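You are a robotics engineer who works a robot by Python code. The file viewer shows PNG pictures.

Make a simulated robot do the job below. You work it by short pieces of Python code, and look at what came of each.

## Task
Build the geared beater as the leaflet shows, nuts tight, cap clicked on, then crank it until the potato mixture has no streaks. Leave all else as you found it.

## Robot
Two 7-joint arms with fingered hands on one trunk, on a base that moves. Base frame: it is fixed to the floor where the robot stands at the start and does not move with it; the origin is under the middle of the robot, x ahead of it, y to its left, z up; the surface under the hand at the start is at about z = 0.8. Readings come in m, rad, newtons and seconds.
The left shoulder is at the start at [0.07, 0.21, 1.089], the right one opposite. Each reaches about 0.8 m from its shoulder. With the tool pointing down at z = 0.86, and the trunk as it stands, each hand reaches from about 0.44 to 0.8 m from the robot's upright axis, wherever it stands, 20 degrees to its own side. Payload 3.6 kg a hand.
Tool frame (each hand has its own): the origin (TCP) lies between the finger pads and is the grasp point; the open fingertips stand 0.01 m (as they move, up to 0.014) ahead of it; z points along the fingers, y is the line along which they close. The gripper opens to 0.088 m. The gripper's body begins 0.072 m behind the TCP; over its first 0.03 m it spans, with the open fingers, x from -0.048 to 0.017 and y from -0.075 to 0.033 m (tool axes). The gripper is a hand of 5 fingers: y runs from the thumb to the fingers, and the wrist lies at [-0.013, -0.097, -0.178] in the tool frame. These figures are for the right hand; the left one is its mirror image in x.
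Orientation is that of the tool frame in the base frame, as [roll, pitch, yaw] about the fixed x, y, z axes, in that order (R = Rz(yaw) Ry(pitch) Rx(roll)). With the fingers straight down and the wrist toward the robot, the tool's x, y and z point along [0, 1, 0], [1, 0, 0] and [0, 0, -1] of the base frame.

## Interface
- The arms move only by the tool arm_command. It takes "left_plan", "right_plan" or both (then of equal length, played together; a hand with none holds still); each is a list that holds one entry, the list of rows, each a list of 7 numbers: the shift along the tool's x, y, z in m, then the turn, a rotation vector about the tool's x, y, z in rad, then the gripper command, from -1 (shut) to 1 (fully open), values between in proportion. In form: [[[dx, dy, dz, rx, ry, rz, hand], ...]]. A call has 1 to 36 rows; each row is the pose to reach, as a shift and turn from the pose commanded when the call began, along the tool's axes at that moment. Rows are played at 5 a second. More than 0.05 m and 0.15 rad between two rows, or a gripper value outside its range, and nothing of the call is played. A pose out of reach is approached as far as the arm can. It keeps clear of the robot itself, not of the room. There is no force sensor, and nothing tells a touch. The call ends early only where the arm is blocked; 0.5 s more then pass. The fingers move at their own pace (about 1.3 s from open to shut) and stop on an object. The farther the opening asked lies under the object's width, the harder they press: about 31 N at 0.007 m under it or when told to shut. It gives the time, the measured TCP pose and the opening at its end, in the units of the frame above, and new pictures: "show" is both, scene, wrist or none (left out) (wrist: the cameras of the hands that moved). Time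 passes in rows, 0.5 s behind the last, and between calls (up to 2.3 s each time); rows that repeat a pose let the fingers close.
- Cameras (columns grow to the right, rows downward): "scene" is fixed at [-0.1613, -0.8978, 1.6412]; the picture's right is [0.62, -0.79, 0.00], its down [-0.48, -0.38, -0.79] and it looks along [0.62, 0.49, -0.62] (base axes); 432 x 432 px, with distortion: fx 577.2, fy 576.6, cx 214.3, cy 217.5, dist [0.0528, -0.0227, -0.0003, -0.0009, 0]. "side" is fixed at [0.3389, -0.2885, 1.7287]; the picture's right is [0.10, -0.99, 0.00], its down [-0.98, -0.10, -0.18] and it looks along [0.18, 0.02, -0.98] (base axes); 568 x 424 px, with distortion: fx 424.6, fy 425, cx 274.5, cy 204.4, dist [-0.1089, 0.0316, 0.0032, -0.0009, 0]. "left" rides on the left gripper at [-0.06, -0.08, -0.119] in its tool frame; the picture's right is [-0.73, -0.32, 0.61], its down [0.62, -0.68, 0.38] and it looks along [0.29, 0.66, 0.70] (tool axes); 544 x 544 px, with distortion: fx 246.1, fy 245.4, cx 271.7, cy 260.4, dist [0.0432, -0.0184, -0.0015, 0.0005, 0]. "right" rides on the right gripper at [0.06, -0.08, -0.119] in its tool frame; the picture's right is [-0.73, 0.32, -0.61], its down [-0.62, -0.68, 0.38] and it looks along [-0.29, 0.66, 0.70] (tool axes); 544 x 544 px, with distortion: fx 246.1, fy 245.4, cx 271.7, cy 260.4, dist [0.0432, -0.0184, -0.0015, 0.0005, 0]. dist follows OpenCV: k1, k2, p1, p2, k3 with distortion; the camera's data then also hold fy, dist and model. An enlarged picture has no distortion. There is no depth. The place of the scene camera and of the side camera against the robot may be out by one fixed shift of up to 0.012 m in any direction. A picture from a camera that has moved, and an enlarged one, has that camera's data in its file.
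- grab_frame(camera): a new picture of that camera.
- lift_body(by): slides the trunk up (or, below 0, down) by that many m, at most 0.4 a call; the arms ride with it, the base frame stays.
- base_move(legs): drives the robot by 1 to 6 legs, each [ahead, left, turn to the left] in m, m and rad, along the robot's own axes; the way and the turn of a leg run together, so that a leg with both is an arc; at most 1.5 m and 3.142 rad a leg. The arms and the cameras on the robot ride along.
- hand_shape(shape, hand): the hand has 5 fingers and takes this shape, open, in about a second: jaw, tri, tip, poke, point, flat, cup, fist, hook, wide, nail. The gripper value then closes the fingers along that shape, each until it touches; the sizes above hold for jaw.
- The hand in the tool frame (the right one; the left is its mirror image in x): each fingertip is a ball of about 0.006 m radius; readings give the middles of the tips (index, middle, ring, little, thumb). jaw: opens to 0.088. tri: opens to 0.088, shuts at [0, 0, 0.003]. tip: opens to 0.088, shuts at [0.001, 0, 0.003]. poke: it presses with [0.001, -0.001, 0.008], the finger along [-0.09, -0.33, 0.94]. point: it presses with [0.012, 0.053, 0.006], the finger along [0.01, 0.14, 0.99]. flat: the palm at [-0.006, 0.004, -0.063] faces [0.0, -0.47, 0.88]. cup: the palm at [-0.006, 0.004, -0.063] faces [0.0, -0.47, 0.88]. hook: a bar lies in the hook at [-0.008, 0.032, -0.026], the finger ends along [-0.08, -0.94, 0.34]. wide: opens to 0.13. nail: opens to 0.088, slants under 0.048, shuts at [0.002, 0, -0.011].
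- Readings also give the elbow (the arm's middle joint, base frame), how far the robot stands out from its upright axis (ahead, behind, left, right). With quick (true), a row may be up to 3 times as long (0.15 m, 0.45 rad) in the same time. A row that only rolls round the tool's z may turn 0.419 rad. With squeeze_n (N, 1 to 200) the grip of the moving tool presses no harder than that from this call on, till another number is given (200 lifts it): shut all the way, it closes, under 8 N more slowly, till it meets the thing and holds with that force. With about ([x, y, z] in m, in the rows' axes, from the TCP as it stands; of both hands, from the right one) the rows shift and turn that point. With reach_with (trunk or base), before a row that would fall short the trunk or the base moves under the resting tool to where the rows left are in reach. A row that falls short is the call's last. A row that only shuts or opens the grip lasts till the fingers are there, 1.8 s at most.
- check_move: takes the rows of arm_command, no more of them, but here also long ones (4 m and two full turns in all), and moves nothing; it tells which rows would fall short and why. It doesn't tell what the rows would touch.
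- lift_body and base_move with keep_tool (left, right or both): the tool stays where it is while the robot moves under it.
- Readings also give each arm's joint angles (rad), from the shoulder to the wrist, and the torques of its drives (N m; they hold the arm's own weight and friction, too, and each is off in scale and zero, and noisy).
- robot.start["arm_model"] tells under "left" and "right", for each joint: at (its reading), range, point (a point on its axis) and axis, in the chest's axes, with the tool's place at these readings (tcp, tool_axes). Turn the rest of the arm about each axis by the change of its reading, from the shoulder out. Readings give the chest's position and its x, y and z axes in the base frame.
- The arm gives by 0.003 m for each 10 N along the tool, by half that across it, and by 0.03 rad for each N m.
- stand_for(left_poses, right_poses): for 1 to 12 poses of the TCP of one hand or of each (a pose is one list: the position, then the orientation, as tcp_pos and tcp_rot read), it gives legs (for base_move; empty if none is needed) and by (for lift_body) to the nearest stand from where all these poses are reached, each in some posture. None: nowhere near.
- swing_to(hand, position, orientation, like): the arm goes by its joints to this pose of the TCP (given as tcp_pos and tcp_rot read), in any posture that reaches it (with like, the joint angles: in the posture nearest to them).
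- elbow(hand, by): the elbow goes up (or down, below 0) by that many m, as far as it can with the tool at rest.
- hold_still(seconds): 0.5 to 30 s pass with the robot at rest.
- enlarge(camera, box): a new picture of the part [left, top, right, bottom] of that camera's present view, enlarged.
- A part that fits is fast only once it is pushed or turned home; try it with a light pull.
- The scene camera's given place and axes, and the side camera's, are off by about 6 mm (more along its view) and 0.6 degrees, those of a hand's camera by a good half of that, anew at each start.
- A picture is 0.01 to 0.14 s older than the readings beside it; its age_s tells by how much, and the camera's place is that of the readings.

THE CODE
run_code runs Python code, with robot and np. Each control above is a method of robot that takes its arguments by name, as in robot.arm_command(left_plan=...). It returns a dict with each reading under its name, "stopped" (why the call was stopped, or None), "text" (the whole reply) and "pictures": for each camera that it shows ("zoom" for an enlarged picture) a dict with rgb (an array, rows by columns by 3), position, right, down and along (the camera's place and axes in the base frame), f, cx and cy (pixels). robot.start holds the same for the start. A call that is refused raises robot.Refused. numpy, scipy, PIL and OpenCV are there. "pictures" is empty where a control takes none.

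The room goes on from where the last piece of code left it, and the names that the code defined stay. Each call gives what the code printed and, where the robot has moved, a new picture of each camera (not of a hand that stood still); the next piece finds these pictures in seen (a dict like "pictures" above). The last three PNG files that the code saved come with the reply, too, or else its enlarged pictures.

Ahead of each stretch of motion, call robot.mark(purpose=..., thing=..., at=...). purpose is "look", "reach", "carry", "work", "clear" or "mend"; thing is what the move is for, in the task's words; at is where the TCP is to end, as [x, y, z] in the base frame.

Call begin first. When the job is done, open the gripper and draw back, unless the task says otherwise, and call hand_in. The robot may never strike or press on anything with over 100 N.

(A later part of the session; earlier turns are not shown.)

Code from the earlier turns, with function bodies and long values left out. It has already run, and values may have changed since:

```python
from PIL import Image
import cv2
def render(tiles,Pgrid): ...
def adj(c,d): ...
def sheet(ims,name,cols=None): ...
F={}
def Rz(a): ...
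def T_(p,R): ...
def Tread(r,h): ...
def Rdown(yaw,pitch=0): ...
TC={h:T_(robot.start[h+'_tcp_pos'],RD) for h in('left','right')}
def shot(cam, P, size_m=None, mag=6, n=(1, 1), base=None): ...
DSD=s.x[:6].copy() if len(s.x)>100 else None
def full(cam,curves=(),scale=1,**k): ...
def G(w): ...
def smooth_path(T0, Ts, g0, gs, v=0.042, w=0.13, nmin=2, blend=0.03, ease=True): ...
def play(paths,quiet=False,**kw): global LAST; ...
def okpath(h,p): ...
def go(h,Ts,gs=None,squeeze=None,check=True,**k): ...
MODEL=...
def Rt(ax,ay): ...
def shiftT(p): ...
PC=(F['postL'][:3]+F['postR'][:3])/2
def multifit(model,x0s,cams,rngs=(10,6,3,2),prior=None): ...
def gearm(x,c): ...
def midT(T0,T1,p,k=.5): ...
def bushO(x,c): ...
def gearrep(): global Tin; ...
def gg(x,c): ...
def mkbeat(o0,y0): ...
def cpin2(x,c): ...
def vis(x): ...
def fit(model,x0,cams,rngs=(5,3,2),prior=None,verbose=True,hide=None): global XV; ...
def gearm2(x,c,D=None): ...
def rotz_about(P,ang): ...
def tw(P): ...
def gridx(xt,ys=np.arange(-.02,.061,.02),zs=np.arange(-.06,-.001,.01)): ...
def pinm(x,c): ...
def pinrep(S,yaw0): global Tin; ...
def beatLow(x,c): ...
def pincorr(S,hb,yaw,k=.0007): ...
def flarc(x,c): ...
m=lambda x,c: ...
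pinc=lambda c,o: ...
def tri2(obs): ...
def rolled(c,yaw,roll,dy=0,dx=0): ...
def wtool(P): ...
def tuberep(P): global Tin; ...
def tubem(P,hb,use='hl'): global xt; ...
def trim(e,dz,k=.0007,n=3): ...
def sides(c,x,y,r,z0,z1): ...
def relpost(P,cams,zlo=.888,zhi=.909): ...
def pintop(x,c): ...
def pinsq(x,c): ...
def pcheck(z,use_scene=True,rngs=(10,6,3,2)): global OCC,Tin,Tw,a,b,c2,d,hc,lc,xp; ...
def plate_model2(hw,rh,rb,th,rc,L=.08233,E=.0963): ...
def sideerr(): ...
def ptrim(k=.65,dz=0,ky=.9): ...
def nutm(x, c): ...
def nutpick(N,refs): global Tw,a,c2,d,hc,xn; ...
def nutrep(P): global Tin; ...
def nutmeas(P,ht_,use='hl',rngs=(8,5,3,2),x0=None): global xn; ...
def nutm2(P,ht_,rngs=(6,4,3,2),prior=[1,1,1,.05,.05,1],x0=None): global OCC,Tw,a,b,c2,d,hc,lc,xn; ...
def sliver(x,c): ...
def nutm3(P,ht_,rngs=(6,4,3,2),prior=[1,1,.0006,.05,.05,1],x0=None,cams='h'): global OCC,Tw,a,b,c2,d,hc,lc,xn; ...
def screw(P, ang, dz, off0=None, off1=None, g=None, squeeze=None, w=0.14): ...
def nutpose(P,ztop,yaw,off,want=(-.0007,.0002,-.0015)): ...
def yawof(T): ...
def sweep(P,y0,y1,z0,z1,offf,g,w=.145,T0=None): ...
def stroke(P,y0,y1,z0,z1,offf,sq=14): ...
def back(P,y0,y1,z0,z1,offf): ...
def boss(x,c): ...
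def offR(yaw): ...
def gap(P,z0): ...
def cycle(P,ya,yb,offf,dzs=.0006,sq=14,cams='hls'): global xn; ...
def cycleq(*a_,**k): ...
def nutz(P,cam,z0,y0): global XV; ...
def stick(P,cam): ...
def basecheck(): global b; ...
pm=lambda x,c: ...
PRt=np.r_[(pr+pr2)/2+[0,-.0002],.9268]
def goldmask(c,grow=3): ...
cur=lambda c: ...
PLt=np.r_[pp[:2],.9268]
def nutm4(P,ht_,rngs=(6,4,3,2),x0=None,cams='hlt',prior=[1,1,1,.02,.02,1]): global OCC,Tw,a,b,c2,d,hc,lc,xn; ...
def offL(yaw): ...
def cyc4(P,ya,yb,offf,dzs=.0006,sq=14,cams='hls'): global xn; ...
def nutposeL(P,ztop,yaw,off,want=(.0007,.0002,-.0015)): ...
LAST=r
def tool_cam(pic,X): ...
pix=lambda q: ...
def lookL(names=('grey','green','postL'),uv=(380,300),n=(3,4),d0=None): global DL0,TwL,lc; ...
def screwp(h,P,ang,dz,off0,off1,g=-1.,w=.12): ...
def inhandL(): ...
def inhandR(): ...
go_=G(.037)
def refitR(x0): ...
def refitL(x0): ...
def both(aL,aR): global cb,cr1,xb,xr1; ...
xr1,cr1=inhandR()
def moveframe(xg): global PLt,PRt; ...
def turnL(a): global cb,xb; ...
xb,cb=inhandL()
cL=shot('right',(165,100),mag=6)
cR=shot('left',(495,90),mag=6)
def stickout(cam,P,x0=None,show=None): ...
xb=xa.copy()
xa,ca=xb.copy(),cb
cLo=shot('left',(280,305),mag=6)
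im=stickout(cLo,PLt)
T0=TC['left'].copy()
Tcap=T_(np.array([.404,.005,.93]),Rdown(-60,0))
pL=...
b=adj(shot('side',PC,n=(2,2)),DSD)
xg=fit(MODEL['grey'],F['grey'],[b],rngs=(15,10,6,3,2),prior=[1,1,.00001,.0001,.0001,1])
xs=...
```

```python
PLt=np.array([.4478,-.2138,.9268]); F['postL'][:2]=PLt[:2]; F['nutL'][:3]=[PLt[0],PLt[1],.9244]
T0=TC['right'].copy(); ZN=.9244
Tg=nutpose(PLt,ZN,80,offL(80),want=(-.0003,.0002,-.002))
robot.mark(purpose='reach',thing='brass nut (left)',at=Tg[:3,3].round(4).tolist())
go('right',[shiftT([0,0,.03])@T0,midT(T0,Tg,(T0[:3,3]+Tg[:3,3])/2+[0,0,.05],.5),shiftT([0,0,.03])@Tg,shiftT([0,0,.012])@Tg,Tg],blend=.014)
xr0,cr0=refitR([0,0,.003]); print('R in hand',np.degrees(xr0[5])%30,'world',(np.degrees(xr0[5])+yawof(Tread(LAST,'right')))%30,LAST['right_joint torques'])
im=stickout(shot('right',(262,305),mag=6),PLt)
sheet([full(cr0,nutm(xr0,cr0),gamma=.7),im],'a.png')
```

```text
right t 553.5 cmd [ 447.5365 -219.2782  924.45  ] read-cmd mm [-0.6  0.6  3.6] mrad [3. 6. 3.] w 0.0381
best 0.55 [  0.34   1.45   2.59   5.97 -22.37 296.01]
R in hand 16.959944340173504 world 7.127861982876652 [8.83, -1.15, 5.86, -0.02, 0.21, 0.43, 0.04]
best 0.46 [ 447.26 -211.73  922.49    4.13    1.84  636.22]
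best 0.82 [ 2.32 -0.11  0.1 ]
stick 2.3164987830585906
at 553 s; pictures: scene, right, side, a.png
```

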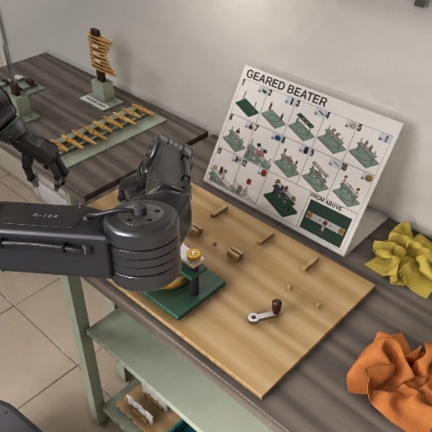

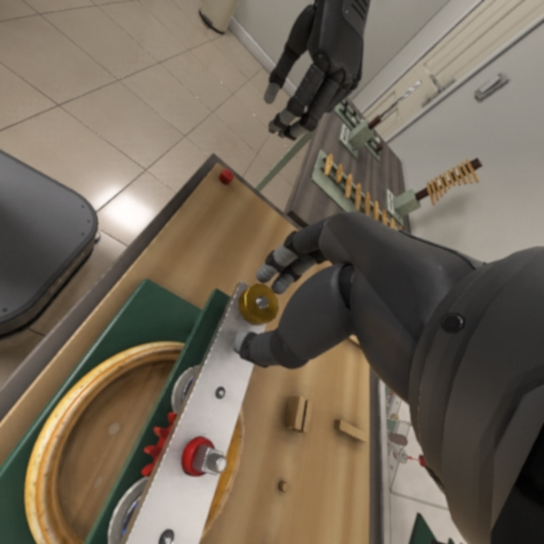

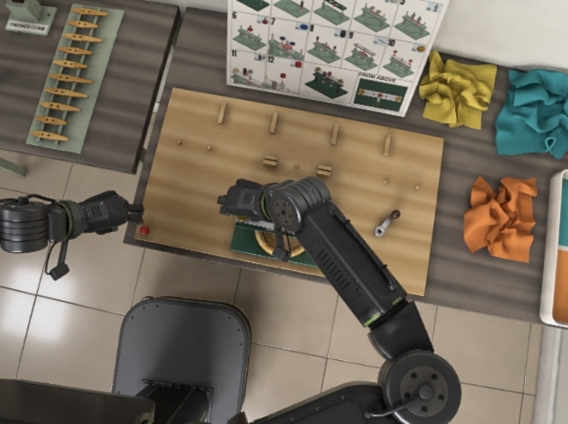

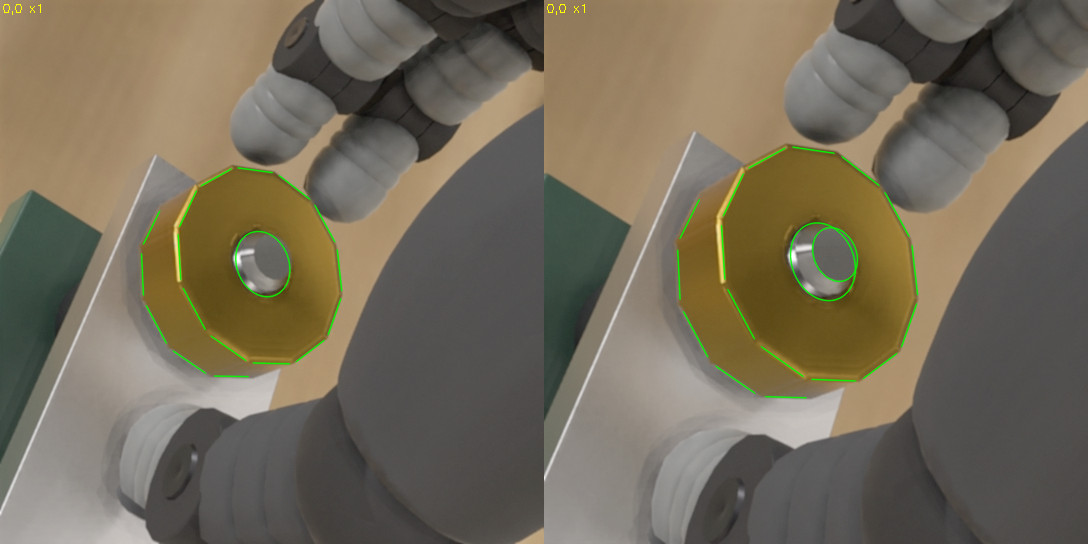

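```python
robot.mark(purpose='work',thing='brass nut (left)',at=TC['right'][:3,3].round(4).tolist())
Tn=shiftT([-.0011,.0003,0])@TC['right']
play({'right':[(Tn,G(.033)),(Tn,-1.)]},squeeze_n=25)
def turnR(a,P,offf):
    global xr1,cr1
    y=yawof(TC['right']); p=screwp('right',P,a,0,offf(y),offf(y+a),w=.09); assert okpath('right',p); play({'right':p})
    xr1,cr1=refitR([xr1[0],xr1[1],.003])
    print(LAST['right_joint torques'],LAST['right_fingertips'])
    print('in hand',np.degrees(xr1[5])%30,'world',(np.degrees(xr1[5])+yawof(Tread(LAST,'right')))%30,'hand yaw',yawof(TC['right']))
    im=stickout(shot('right',(262,305),mag=6),P)
    sheet([full(cr1,nutm(xr1,cr1),gamma=.7),im],'a.png')
xr1,cr1=refitR([0,0,.003]); print('in hand',np.degrees(xr1[5])%30,LAST['right_fingertips'])
turnR(-40,PLt,offL)
```

```text
right t 555.2 cmd [ 446.4365 -218.9782  924.45  ] read-cmd mm [-0.2  1.3  3.2] mrad [4. 5. 1.] w 0.0199
best 0.41 [  0.63  -0.19   2.25  -0.84 -10.92 286.4 ]
in hand 16.40967345377151 [[0.008, 0.0169, 0.0022], [-0.0082, 0.0174, 0.0033], [-0.0209, -0.006, -0.0472], [-0.0305, -0.0055, -0.0532], [0.0011, -0.0135, 0.0018]]
right t 557.8 cmd [ 446.5597 -218.273   924.1167] read-cmd mm [-0.7  0.9  3.4] mrad [ 1. -6.  8.] w 0.0157
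best 0.52 [  0.3    0.15   2.28  24.07 -11.85 431.41]
[7.6, -3.49, 5.53, 0.54, 0.24, 1.1, 0.29] [[0.0075, 0.0146, 0.0038], [-0.0076, 0.0152, 0.002], [-0.0216, -0.004, -0.0551], [-0.0306, -0.0037, -0.0582], [-0.0058, -0.0131, 0.0006]]
in hand 24.71777101988147 world 5.181222286091412 hand yaw 40.000000000000014
best 0.36 [ 448.51 -214.02  919.83   -0.17    1.32  503.09]
best 0.64 [ 2.62  0.   -0.13]
stick 2.617825916630281
at 558 s; pictures: scene, right, side, a.png
```

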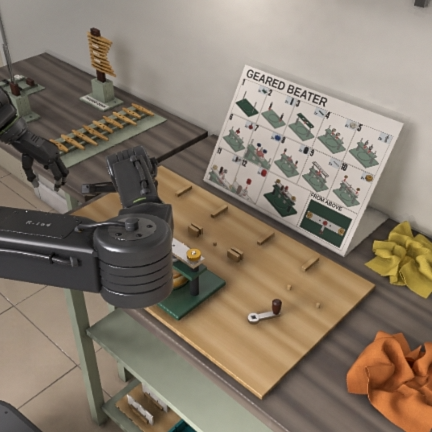

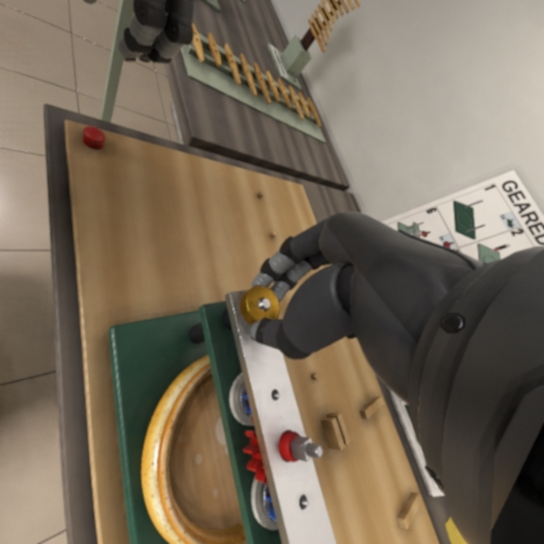

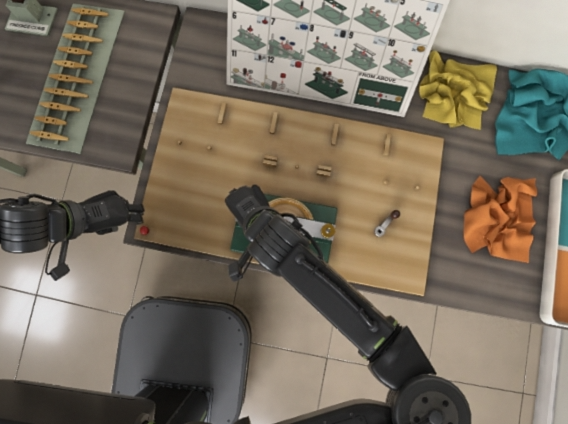

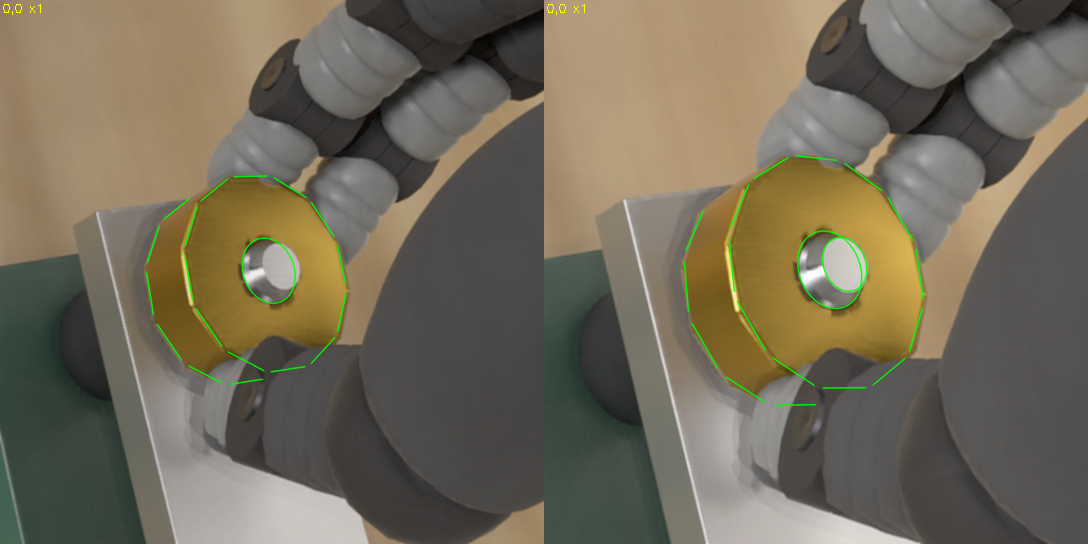

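```python
T0=TC['right'].copy(); Tn=shiftT(T0[:3,:3]@[.0008,0,0]+[0,0,-.0005])@T0
play({'right':[(T0,G(.032))]},quiet=True)
play({'right':[(Tn,G(.032))]},quiet=True)
play({'right':[(Tn,-1.)]},squeeze_n=34)
xr1,cr1=refitR([0,0,.003]); print('in hand',np.degrees(xr1[5])%30,'world',(np.degrees(xr1[5])+yawof(Tread(LAST,'right')))%30,LAST['right_fingertips'])
turnR(-26,PLt,offL)
```

```text
right t 561.2 cmd [ 446.0455 -217.6601  923.6167] read-cmd mm [-0.3  2.5  2.5] mrad [-1. -4.  2.] w 0.0165
best 0.46 [ -0.83  -1.54   3.16  17.96 -13.75 444.47]
in hand 25.466124082934652 world 5.585285001799946 [[0.0079, 0.0131, 0.0027], [-0.0083, 0.0134, 0.0034], [-0.0208, -0.0062, -0.0477], [-0.0298, -0.0065, -0.0527], [-0.0008, -0.0153, 0.0018]]
right t 563.2 cmd [ 446.7198 -217.2808  923.4   ] read-cmd mm [-2.4  5.1  1.4] mrad [ 7. -1. 10.] w 0.0109
best 0.43 [ -0.51  -3.43   3.67 -25.31  15.03 298.03]
[8.42, -0.6, 5.75, -2.03, -0.78, -0.34, 0.1] [[0.0062, 0.012, 0.0022], [-0.0098, 0.0125, 0.0034], [-0.0212, -0.0025, -0.0548], [-0.031, -0.0054, -0.0594], [-0.0045, -0.0129, 0.0009]]
in hand 17.075692938632503 world 1.6394507194109238 hand yaw 14.000000000000012
best 0.4 [ 450.19 -215.27  920.07    0.51    2.39   37.48]
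best 0.6 [ 2.76 -0.04 -0.08]
stick 2.760675267197408
at 563 s; pictures: scene, right, side, a.png
```

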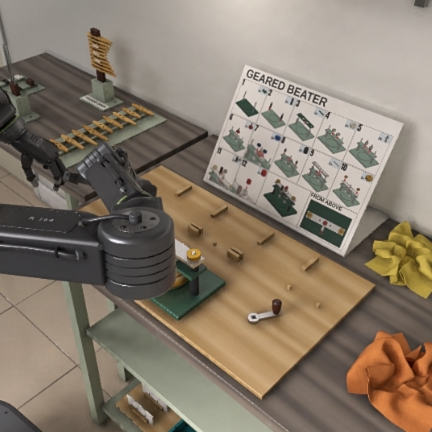

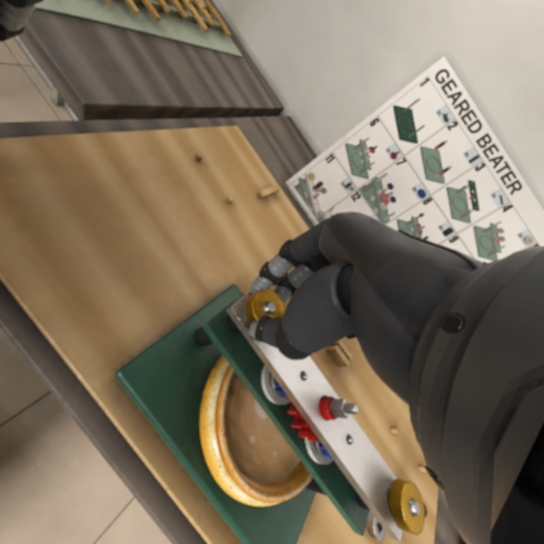

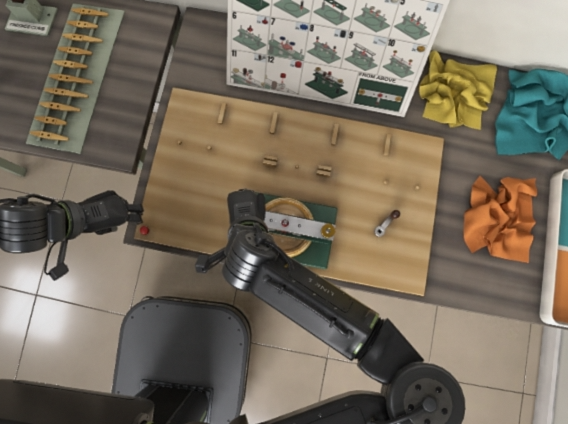

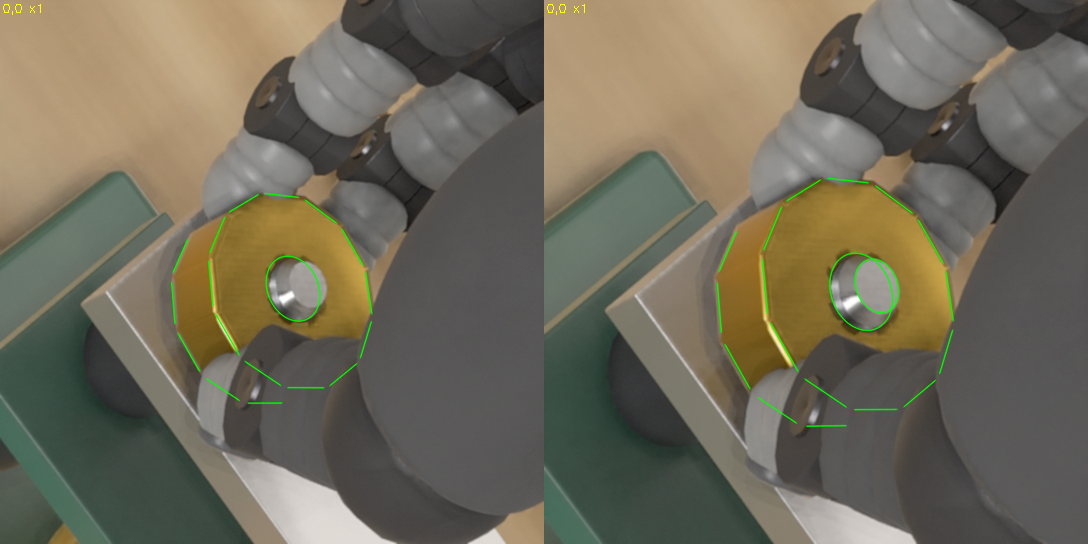

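```python
T0=TC['right'].copy()
play({'right':[(T0,G(.034))]})
b=adj(shot('side',PC,n=(2,2)),DSD)
xg=fit(MODEL['grey'],F['grey'],[b],rngs=(15,10,6,3,2),prior=[1,1,.00001,.0001,.0001,1]); print((xg-F['grey'])*1000)
xr1,cr1=refitR([0,-.001,.003]); print('in hand',np.degrees(xr1[5])%30,'world',(np.degrees(xr1[5])+yawof(Tread(LAST,'right')))%30)
cA=shot('right',(262,305),mag=6); cB=shot('right',(405,505),mag=6)
im=stickout(cA,PLt); im2=stickout(cB,PRt)
cC=shot('left',(266,120),mag=6)
sheet([full(cr1,nutm(xr1,cr1),gamma=.7),im,im2,full(cC,gamma=.7)],'a.png',2)
```

```text
right t 564.8 cmd [ 446.7198 -217.2808  923.4   ] read-cmd mm [-1.   1.8  2.3] mrad [ 7. -1.  2.] w 0.0338
fit [ 440.46 -295.48  910.61   -1.01    5.92  -90.19] med|r| 0.39 n 354
[ 0.0105 -0.0516  0.     -0.0002 -0.0013  3.2123]
best 0.58 [ -2.3   -0.48   5.95 -10.46 -14.03 341.01]
in hand 19.538659344088995 world 3.644050888762756
best 0.55 [ 446.26 -214.42  923.36    0.14   -1.1   576.5 ]
best 0.98 [ 2.39 -0.   -0.01]
stick 2.3949178227914296
best 0.6 [ 431.94 -375.09  923.79   -2.06    1.52  -48.93]
best 0.87 [2.33 0.04 0.02]
stick 2.327261486460507
at 565 s; pictures: scene, right, side, a.png
```

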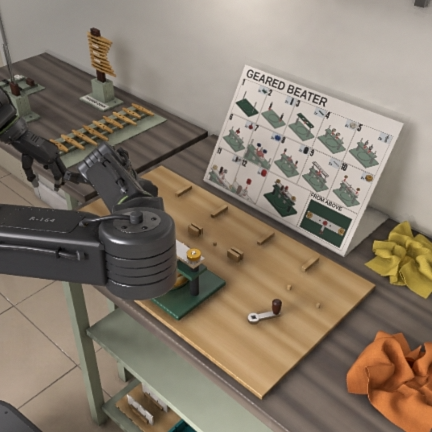

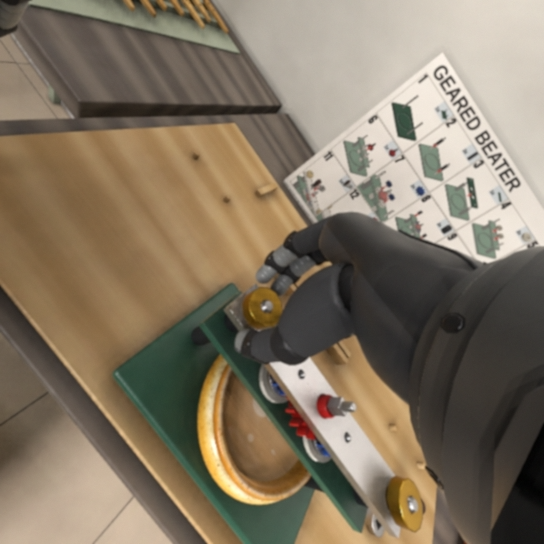

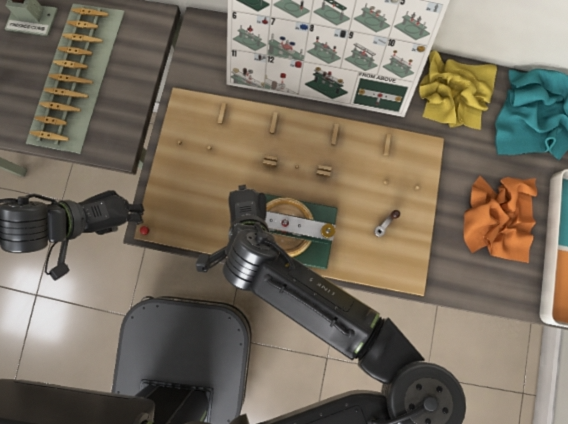

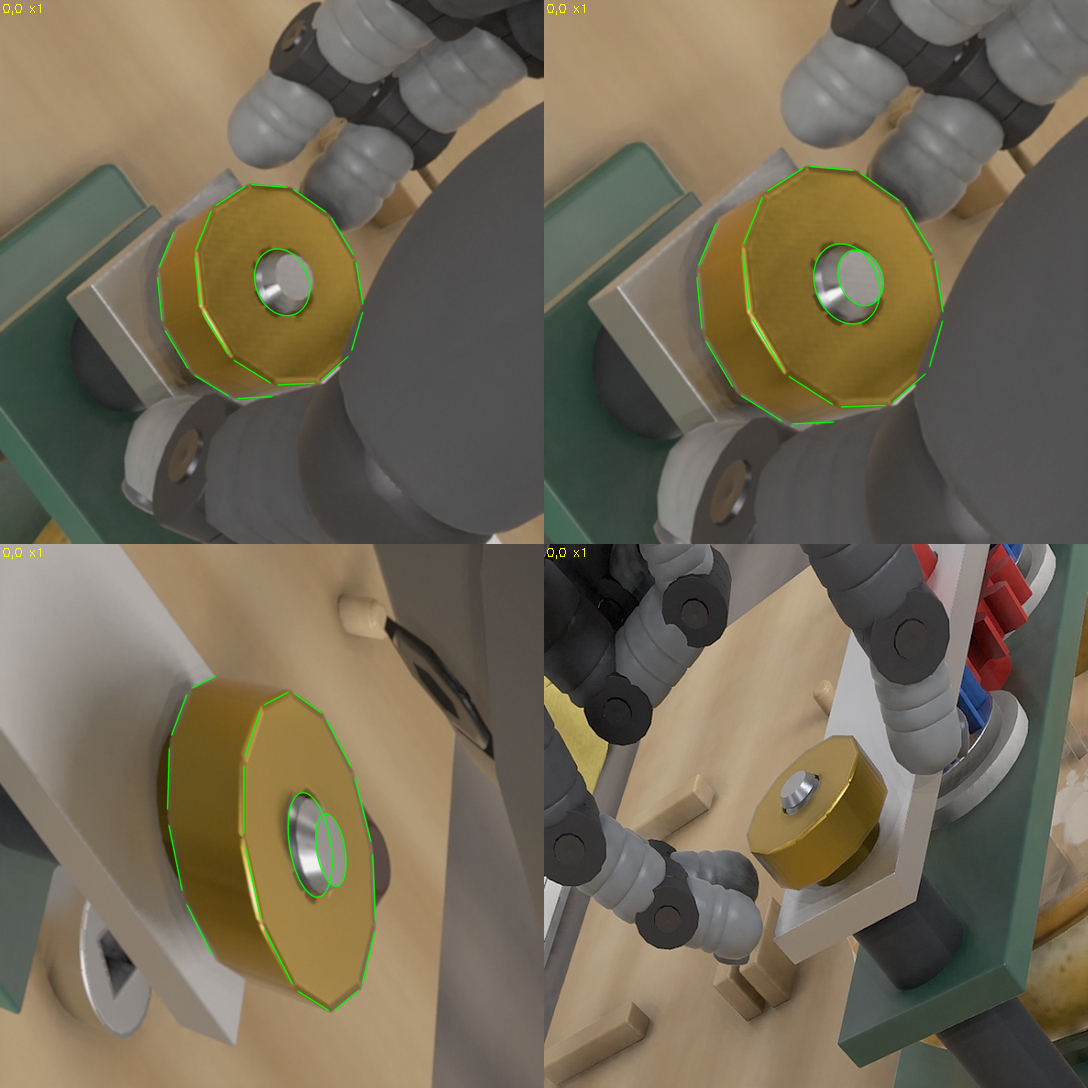

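```python
T0=TC['right'].copy(); Tn=shiftT([-.0011,-.0024,.0003])@T0
play({'right':[(Tn,G(.034))]},quiet=True)
xr1,cr1=refitR([0.001,0.001,.0035])
play({'right':[(Tn,-1.)]},squeeze_n=35)
xr1,cr1=refitR([0.001,0,.003]); print('in hand',np.degrees(xr1[5])%30,'world',(np.degrees(xr1[5])+yawof(Tread(LAST,'right')))%30,LAST['right_fingertips'])
turnR(-20,PLt,offL)
```

```text
best 0.6 [ -0.48   2.13   6.07 -10.58 -14.83 346.77]
right t 567.1 cmd [ 445.6198 -219.6808  923.7   ] read-cmd mm [-0.5 -0.1  2.3] mrad [ 6.  1. -2.] w 0.0156
best 0.52 [  0.88   2.56   3.82 -10.52   0.04 328.63]
in hand 18.82894664039332 world 2.7059911595136867 [[0.0084, 0.0164, 0.0037], [-0.0072, 0.0138, 0.0023], [-0.0207, -0.0061, -0.0511], [-0.0298, -0.0068, -0.0559], [-0.0006, -0.0139, 0.0021]]
right t 568.9 cmd [ 445.4819 -219.1615  923.5333] read-cmd mm [-1.   0.2  9.8] mrad [-5. -2. -1.] w 0.0048
best 0.28 [  1.28   2.09   3.6  -20.3   21.77 294.17]
[1.8, -3.76, 0.87, 0.89, 0.8, 1.25, 0.28] [[0.0103, 0.0122, 0.0032], [-0.0083, 0.0002, -0.0021], [-0.0218, -0.0043, -0.0547], [-0.0296, -0.0049, -0.0589], [-0.008, -0.0035, -0.0008]]
in hand 16.85444997614534 world 10.793509701922527 hand yaw -5.999999999999986
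best 0.21 [ 442.67 -210.    925.93   -0.92   -0.2   202.11]
best 0.13 [1.67 0.04 0.05]
stick 1.6672829219059095
at 569 s; pictures: scene, right, side, a.png
```

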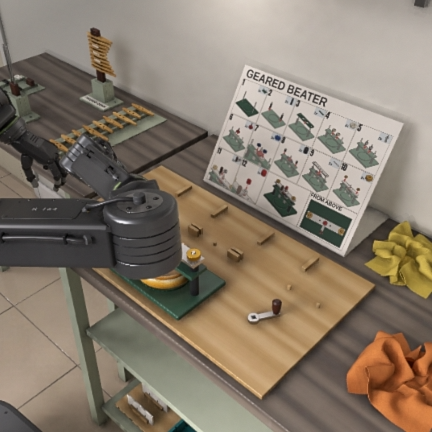

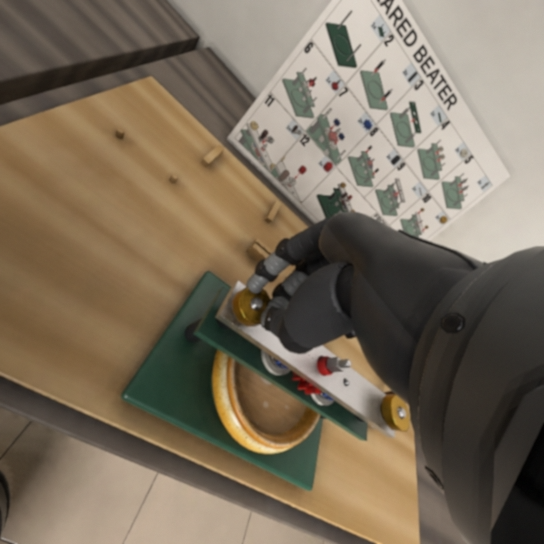

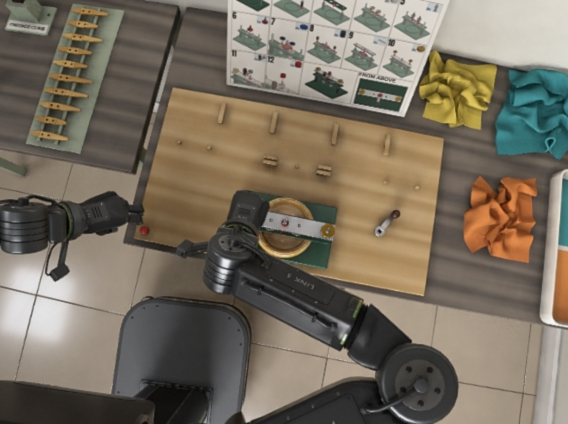

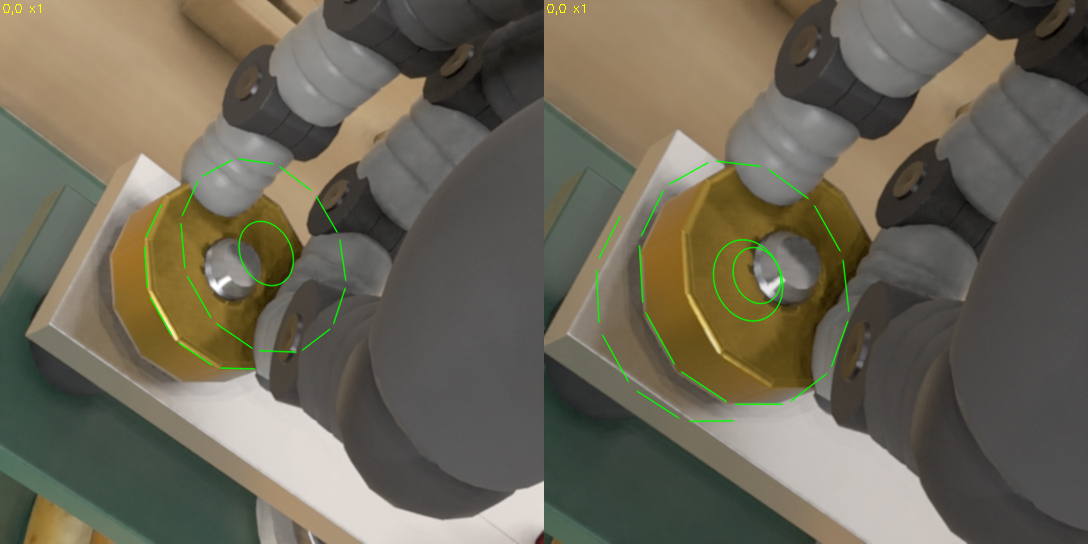

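```python
T0=TC['right'].copy()
robot.mark(purpose='clear',thing='brass nut (left)',at=(T0[:3,3]+[0,0,.035]).round(4).tolist())
play({'right':[(shiftT([0,0,.008])@T0,-1.),(shiftT([0,0,.02])@T0,-1.),(shiftT([0,0,.03])@T0,G(.034)),(shiftT([0,0,.035])@T0,G(.034))]})
b=adj(shot('side',PC,n=(2,2)),DSD)
xg=fit(MODEL['grey'],F['grey'],[b],rngs=(15,10,6,3,2),prior=[1,1,.00001,.0001,.0001,1]); print((xg-F['grey'])*1000)
cr=robot.grab_frame(camera='right')['pictures']['right']
cA=shot('right',PLt+[0,0,-.005],mag=6); cB=shot('right',PRt+[0,0,-.005],mag=6)
im=stickout(cA,PLt); im2=stickout(cB,PRt)
sheet([im,im2],'a.png',2)
```

```text
right t 570.2 cmd [ 445.4819 -219.1615  958.5333] read-cmd mm [-0.1  2.   1.1] mrad [ 2. -4. -1.] w 0.0305
fit [ 440.59 -295.15  910.61   -1.01    5.92  -92.89] med|r| 0.39 n 357
[ 0.1362  0.2839  0.      0.0002 -0.0014  0.509 ]
best 0.59 [ 447.66 -213.87  925.13    0.21   -1.03  209.99]
best 0.97 [2.4  0.02 0.02]
stick 2.3999316679656633
best 0.6 [ 433.26 -374.39  925.27   -1.51   -1.13  476.51]
best 0.97 [2.33 0.01 0.  ]
stick 2.3274464009166715
at 570 s; pictures: scene, right, side, a.png
```

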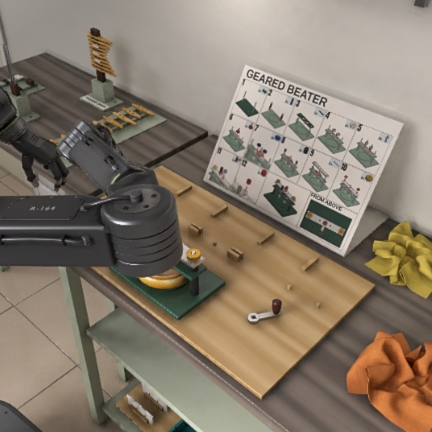

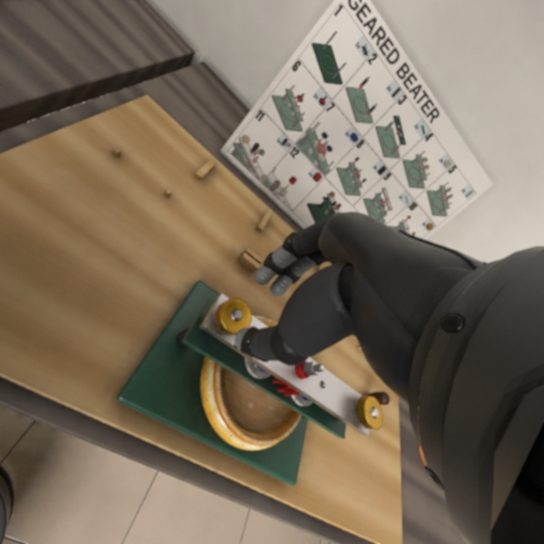

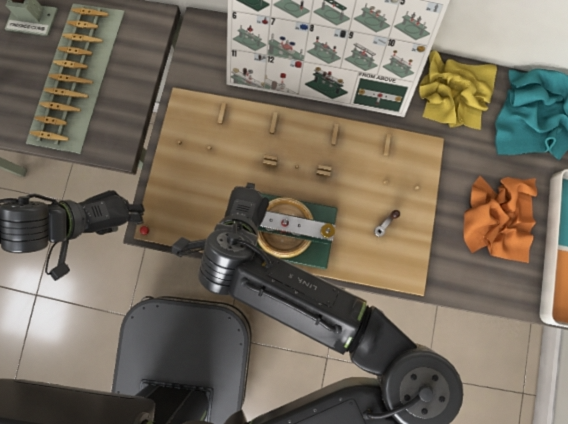

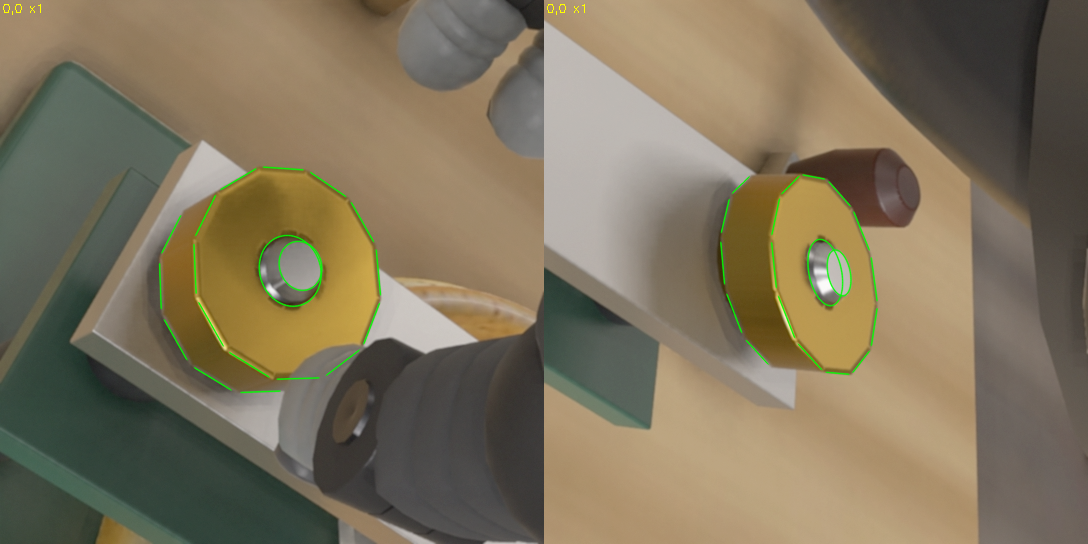

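```python
def topview(cam,x,yaw=0,n=600,half=.015):
    g=np.stack(np.meshgrid(np.linspace(half,-half,n),np.linspace(half,-half,n)),-1)
    P=np.stack([g[...,1],g[...,0],0*g[...,0]],-1)@Rz(-np.radians(yaw)).T@Rt(x[3],x[4]).T+x[:3]
    return render([cam],P)
def fitraw(cam,P):
    cam=dict(cam); cam['mask']=goldmask(cam)
    im=cam['rgb'].astype(float); m=(im[...,0]>1.8*im[...,2]+10)&(im[...,1]>1.5*im[...,2]+8)&(im[...,2]<60)
    ys,xs=np.nonzero(m); q=np.array([np.median(xs),np.median(ys)]); Pm=P-[0,0,.006]
    dist=(Pm-cam['position'])@cam['along']; ray=cam['along']+cam['right']*(q[0]-cam['cx'])/cam['f']+cam['down']*(q[1]-cam['cy'])/cam['f']
    x0=cam['position']+ray*dist+[0,0,.004]
    return multifit(nutm,[np.r_[np.array(x0)+dd,0,0,y] for y in np.radians([0,7.5,15,22.5]) for dd in ([0,0,0],[0,0,.001],[0,0,-.001])],[cam],rngs=(16,10,6,3,2),prior=[.003,.003,.003,.003,.003,1])
def hp(im):
    g=im[...,:2].astype(float).mean(-1); h=(cv2.GaussianBlur(g,(0,0),1.2)-cv2.GaussianBlur(g,(0,0),8))/(cv2.GaussianBlur(g,(0,0),8)+10)
    return np.repeat(np.clip(128+h*2500,0,255).astype(np.uint8)[...,None],3,-1)
xA=fitraw(cA,PLt); xLo=fitraw(cLo,PLt)
ims=[topview(cLo,xLo),topview(cr0,xr0,80),topview(cA,xA)]
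sheet(ims+[hp(i) for i in ims],'a.png',3)
```

```text
best 0.59 [ 447.66 -213.87  925.13    0.21   -1.03  209.99]
best 0.5 [ 446.65 -213.24  930.32    0.75   -0.77  108.9 ]
at 570 s; pictures: a.png
```

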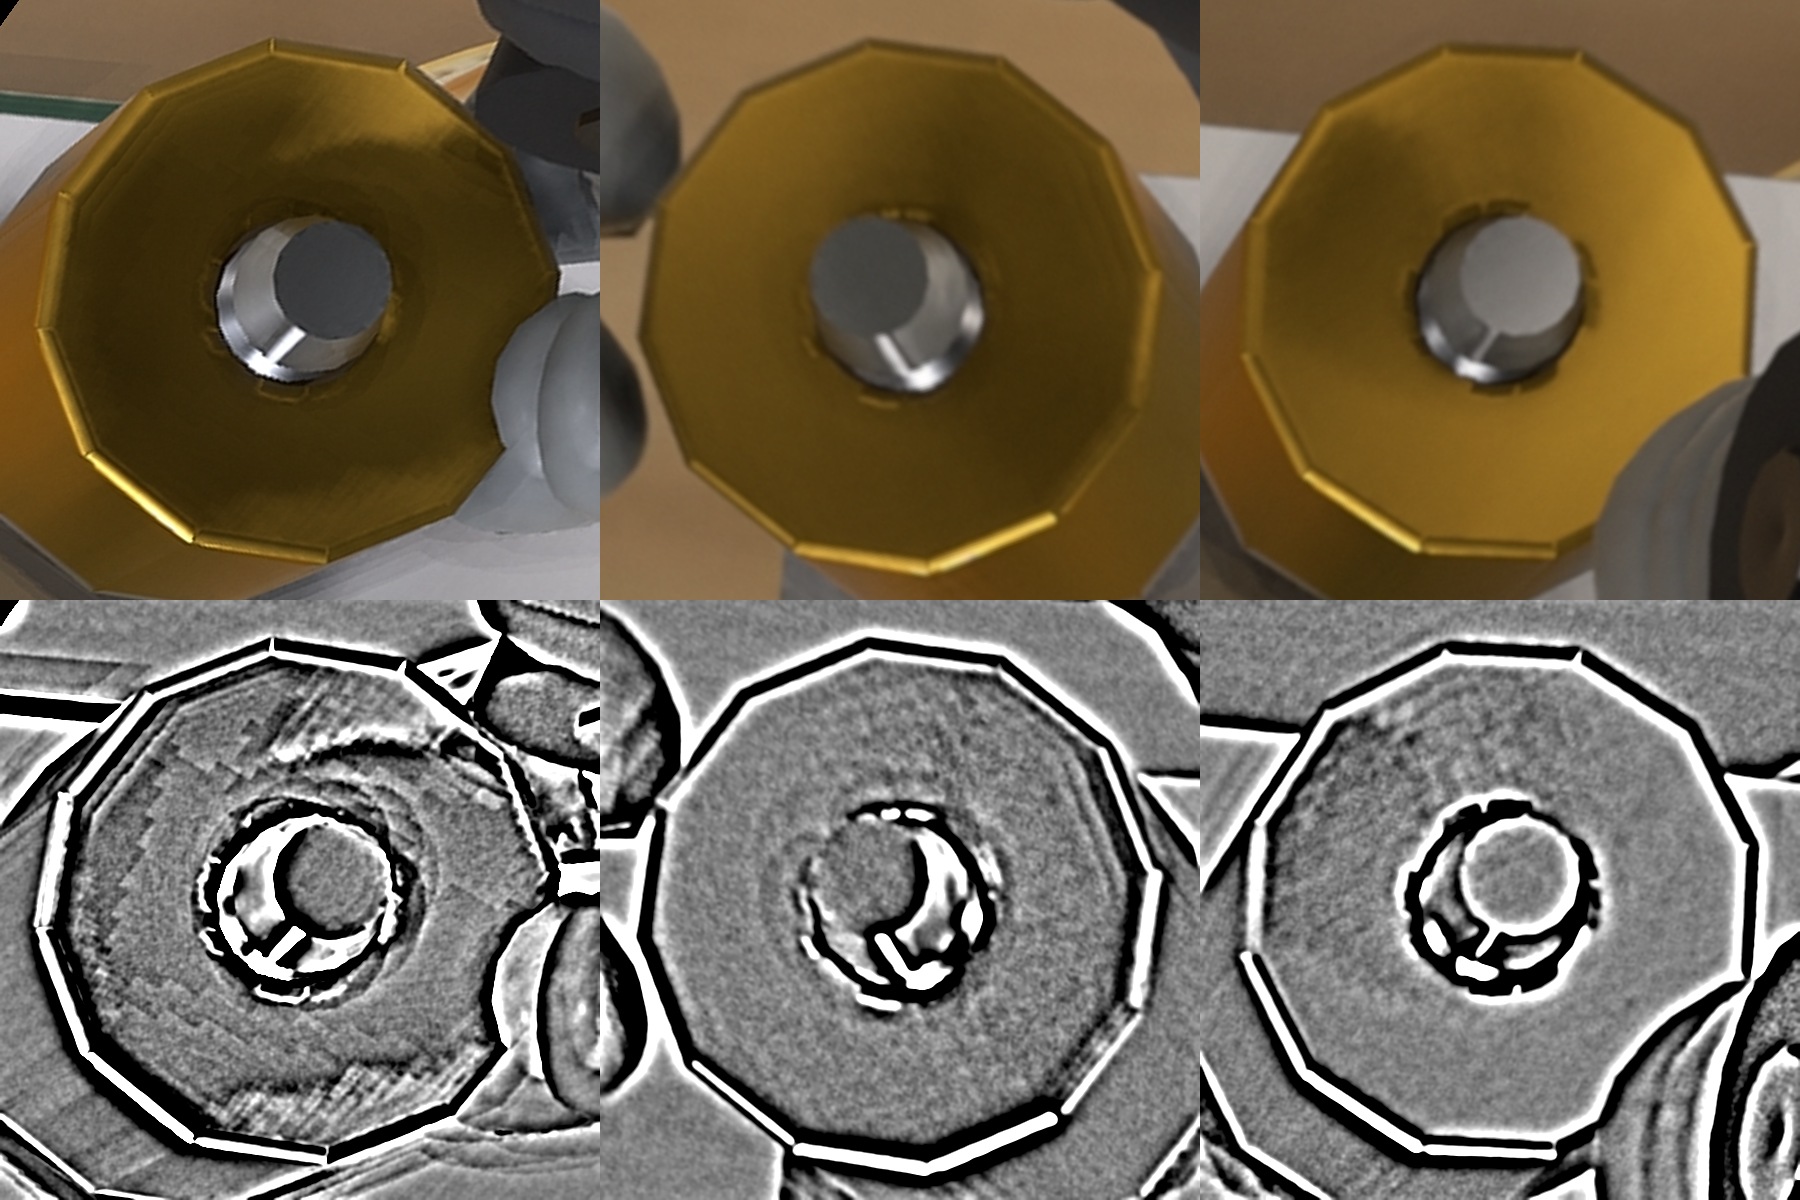

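```python
import glob,os,json
fs=sorted(glob.glob('*_zoom.png'),key=lambda f:int(f.split('_')[0])); print(len(fs),fs[-5:]); 
print(Image.open(fs[-1]).info, glob.glob(fs[-1].split('_')[0]+'*'))
xL=fitraw(cL,PLt); xR=fitraw(cR,PRt); xB=fitraw(cB,PRt)
ims=[topview(cL,xL,half=.008),topview(ca,xa,-61,half=.008),topview(cLo,xLo,half=.008),topview(cA,xA,half=.008),topview(cR,xR,half=.008),topview(cB,xB,half=.008)]
sheet([(np.clip(i/255.,0,1)**.7*255).astype(np.uint8) for i in ims],'a.png',3)
```

```text
0 []
Traceback (most recent call last):
  File "code236", line 3, in <module>
    print(Image.open(fs[-1]).info, glob.glob(fs[-1].split('_')[0]+'*'))
                     ~~^^^^
IndexError: list index out of range
at 570 s; pictures: none, as the robot has not moved
```

```python
xL=fitraw(cL,PLt); xR=fitraw(cR,PRt); xB=fitraw(cB,PRt)
ims=[topview(cL,xL,half=.008),topview(ca,xa,-61,half=.008),topview(cLo,xLo,half=.008),topview(cA,xA,half=.008),topview(cR,xR,half=.008),topview(cB,xB,half=.008)]
sheet([(np.clip(i/255.,0,1)**.7*255).astype(np.uint8) for i in ims],'a.png',3)
print(os.listdir('.')[:20],os.listdir('..')[:20])
```

```text
best 0.56 [ 449.05 -217.61  922.06   -3.21    1.81  -56.44]
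best 0.57 [ 430.3  -374.77  929.01    1.74    2.32  447.2 ]
best 0.6 [ 433.26 -374.39  925.27   -1.51   -1.13  476.51]
['l1.png', 'now.json', '.link', 'l2.png', '.new', 'a.png', 'l3.png', '.mark', 'c.png', '.shown', 'printed.txt', 'pics', 'b.png'] ['start0']
at 570 s; pictures: a.png
```

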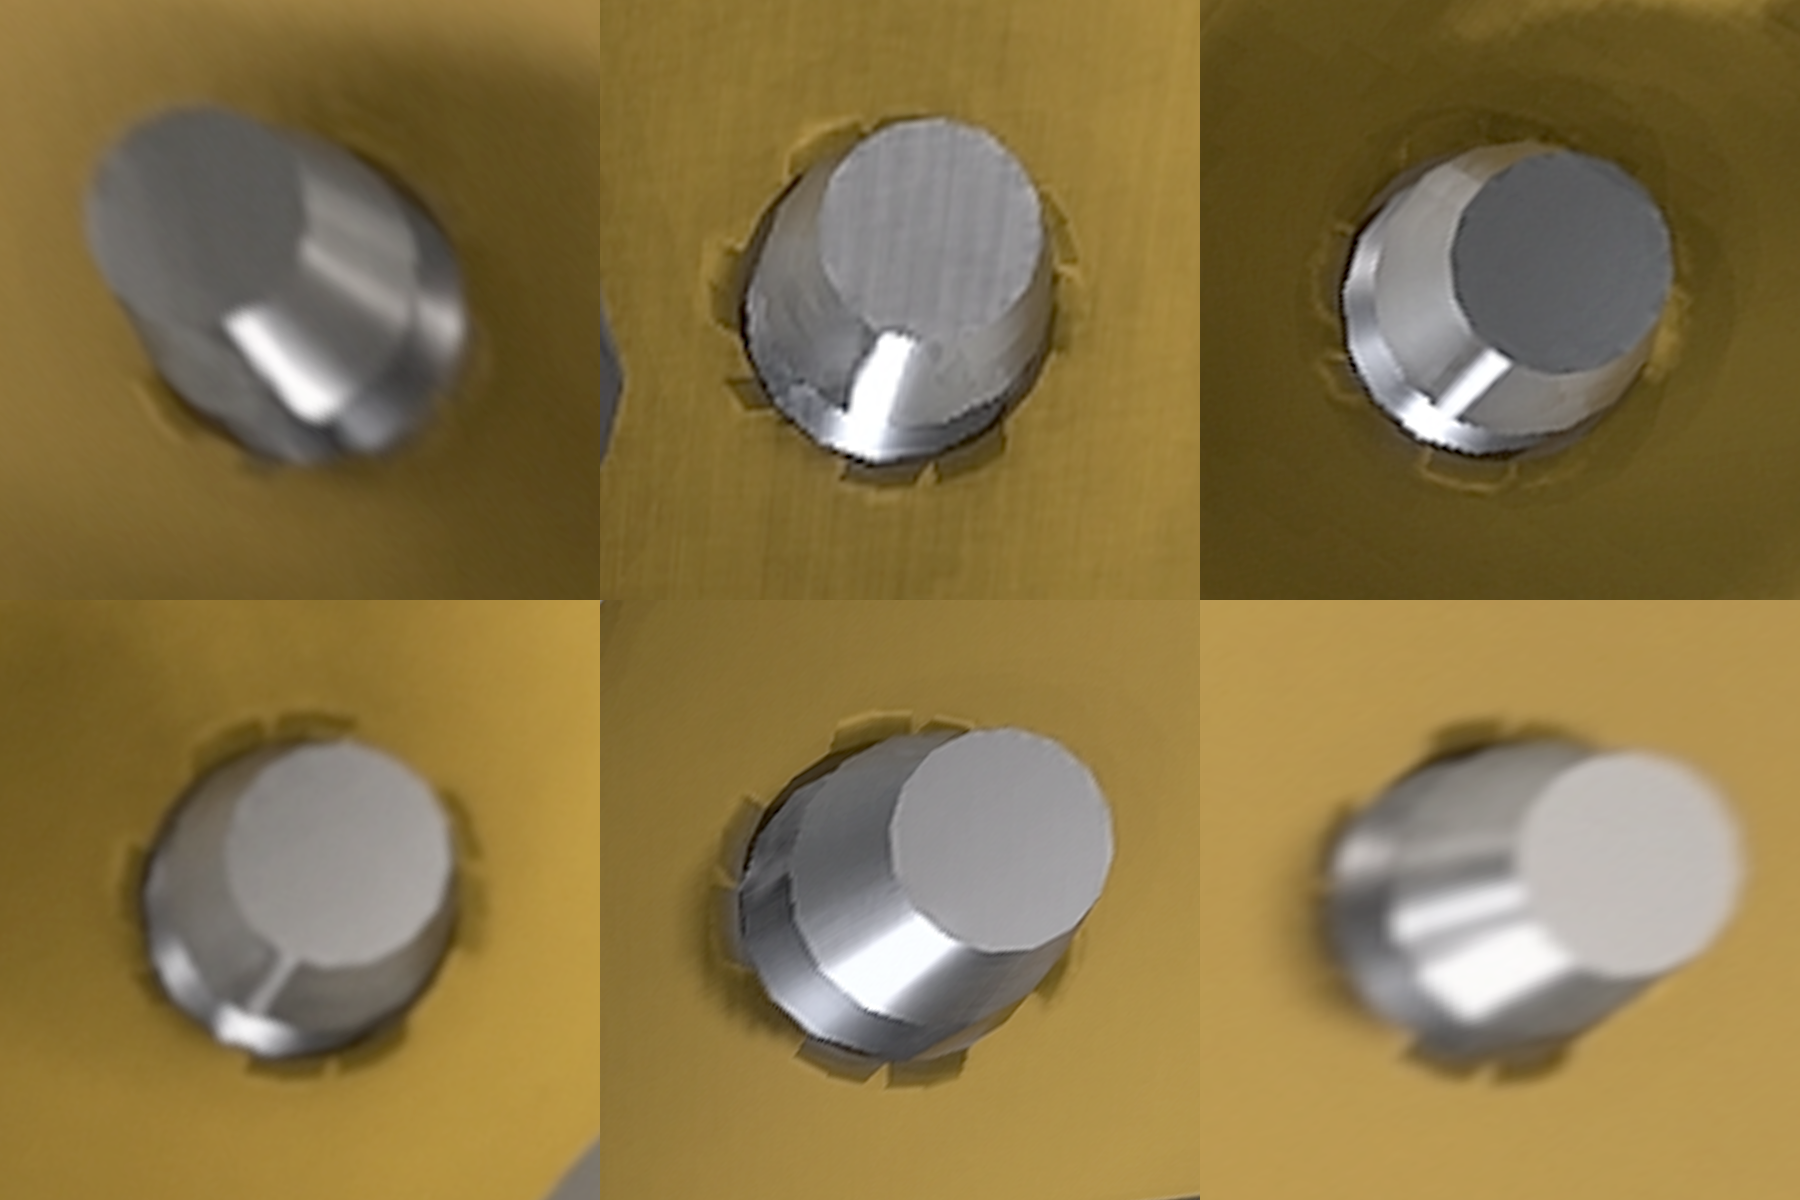

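```python
moveframe(xg); PLt=np.array([.4478,-.2136,.9268])
T0=TC['right'].copy()
Tg=nutpose(PLt,.9244,69,offL(69),want=(.0,.0008,-.0022))
robot.mark(purpose='mend',thing='brass nut (left)',at=Tg[:3,3].round(4).tolist())
go('right',[shiftT([0,0,.018])@nutpose(PLt,.9244,55,offL(55)),shiftT([0,0,.008])@Tg,Tg],G(.037),blend=.006)
xr0,cr0=inhandR(); xr1,cr1=refitR([0.001,0.001,.0035])
print('in hand',np.degrees(xr1[5])%30,'world',(np.degrees(xr1[5])+yawof(Tread(LAST,'right')))%30)
sheet([full(cr0,nutm(xr0,cr0),gamma=.7),full(cr1,nutm(xr1,cr1),gamma=.7)],'a.png')
```

```text
right t 573.3 cmd [ 447.4944 -219.7291  924.1583] read-cmd mm [1.1 2.6 1.7] mrad [5. 2. 1.] w 0.0356
best 0.51 [ -1.11   2.79   5.1  -11.33  42.56  36.59]
best 0.51 [ -0.92   2.51   4.53  -3.9    9.97 573.27]
in hand 2.845894858457939 world 11.898155409875898
at 573 s; pictures: scene, right, side, a.png
```

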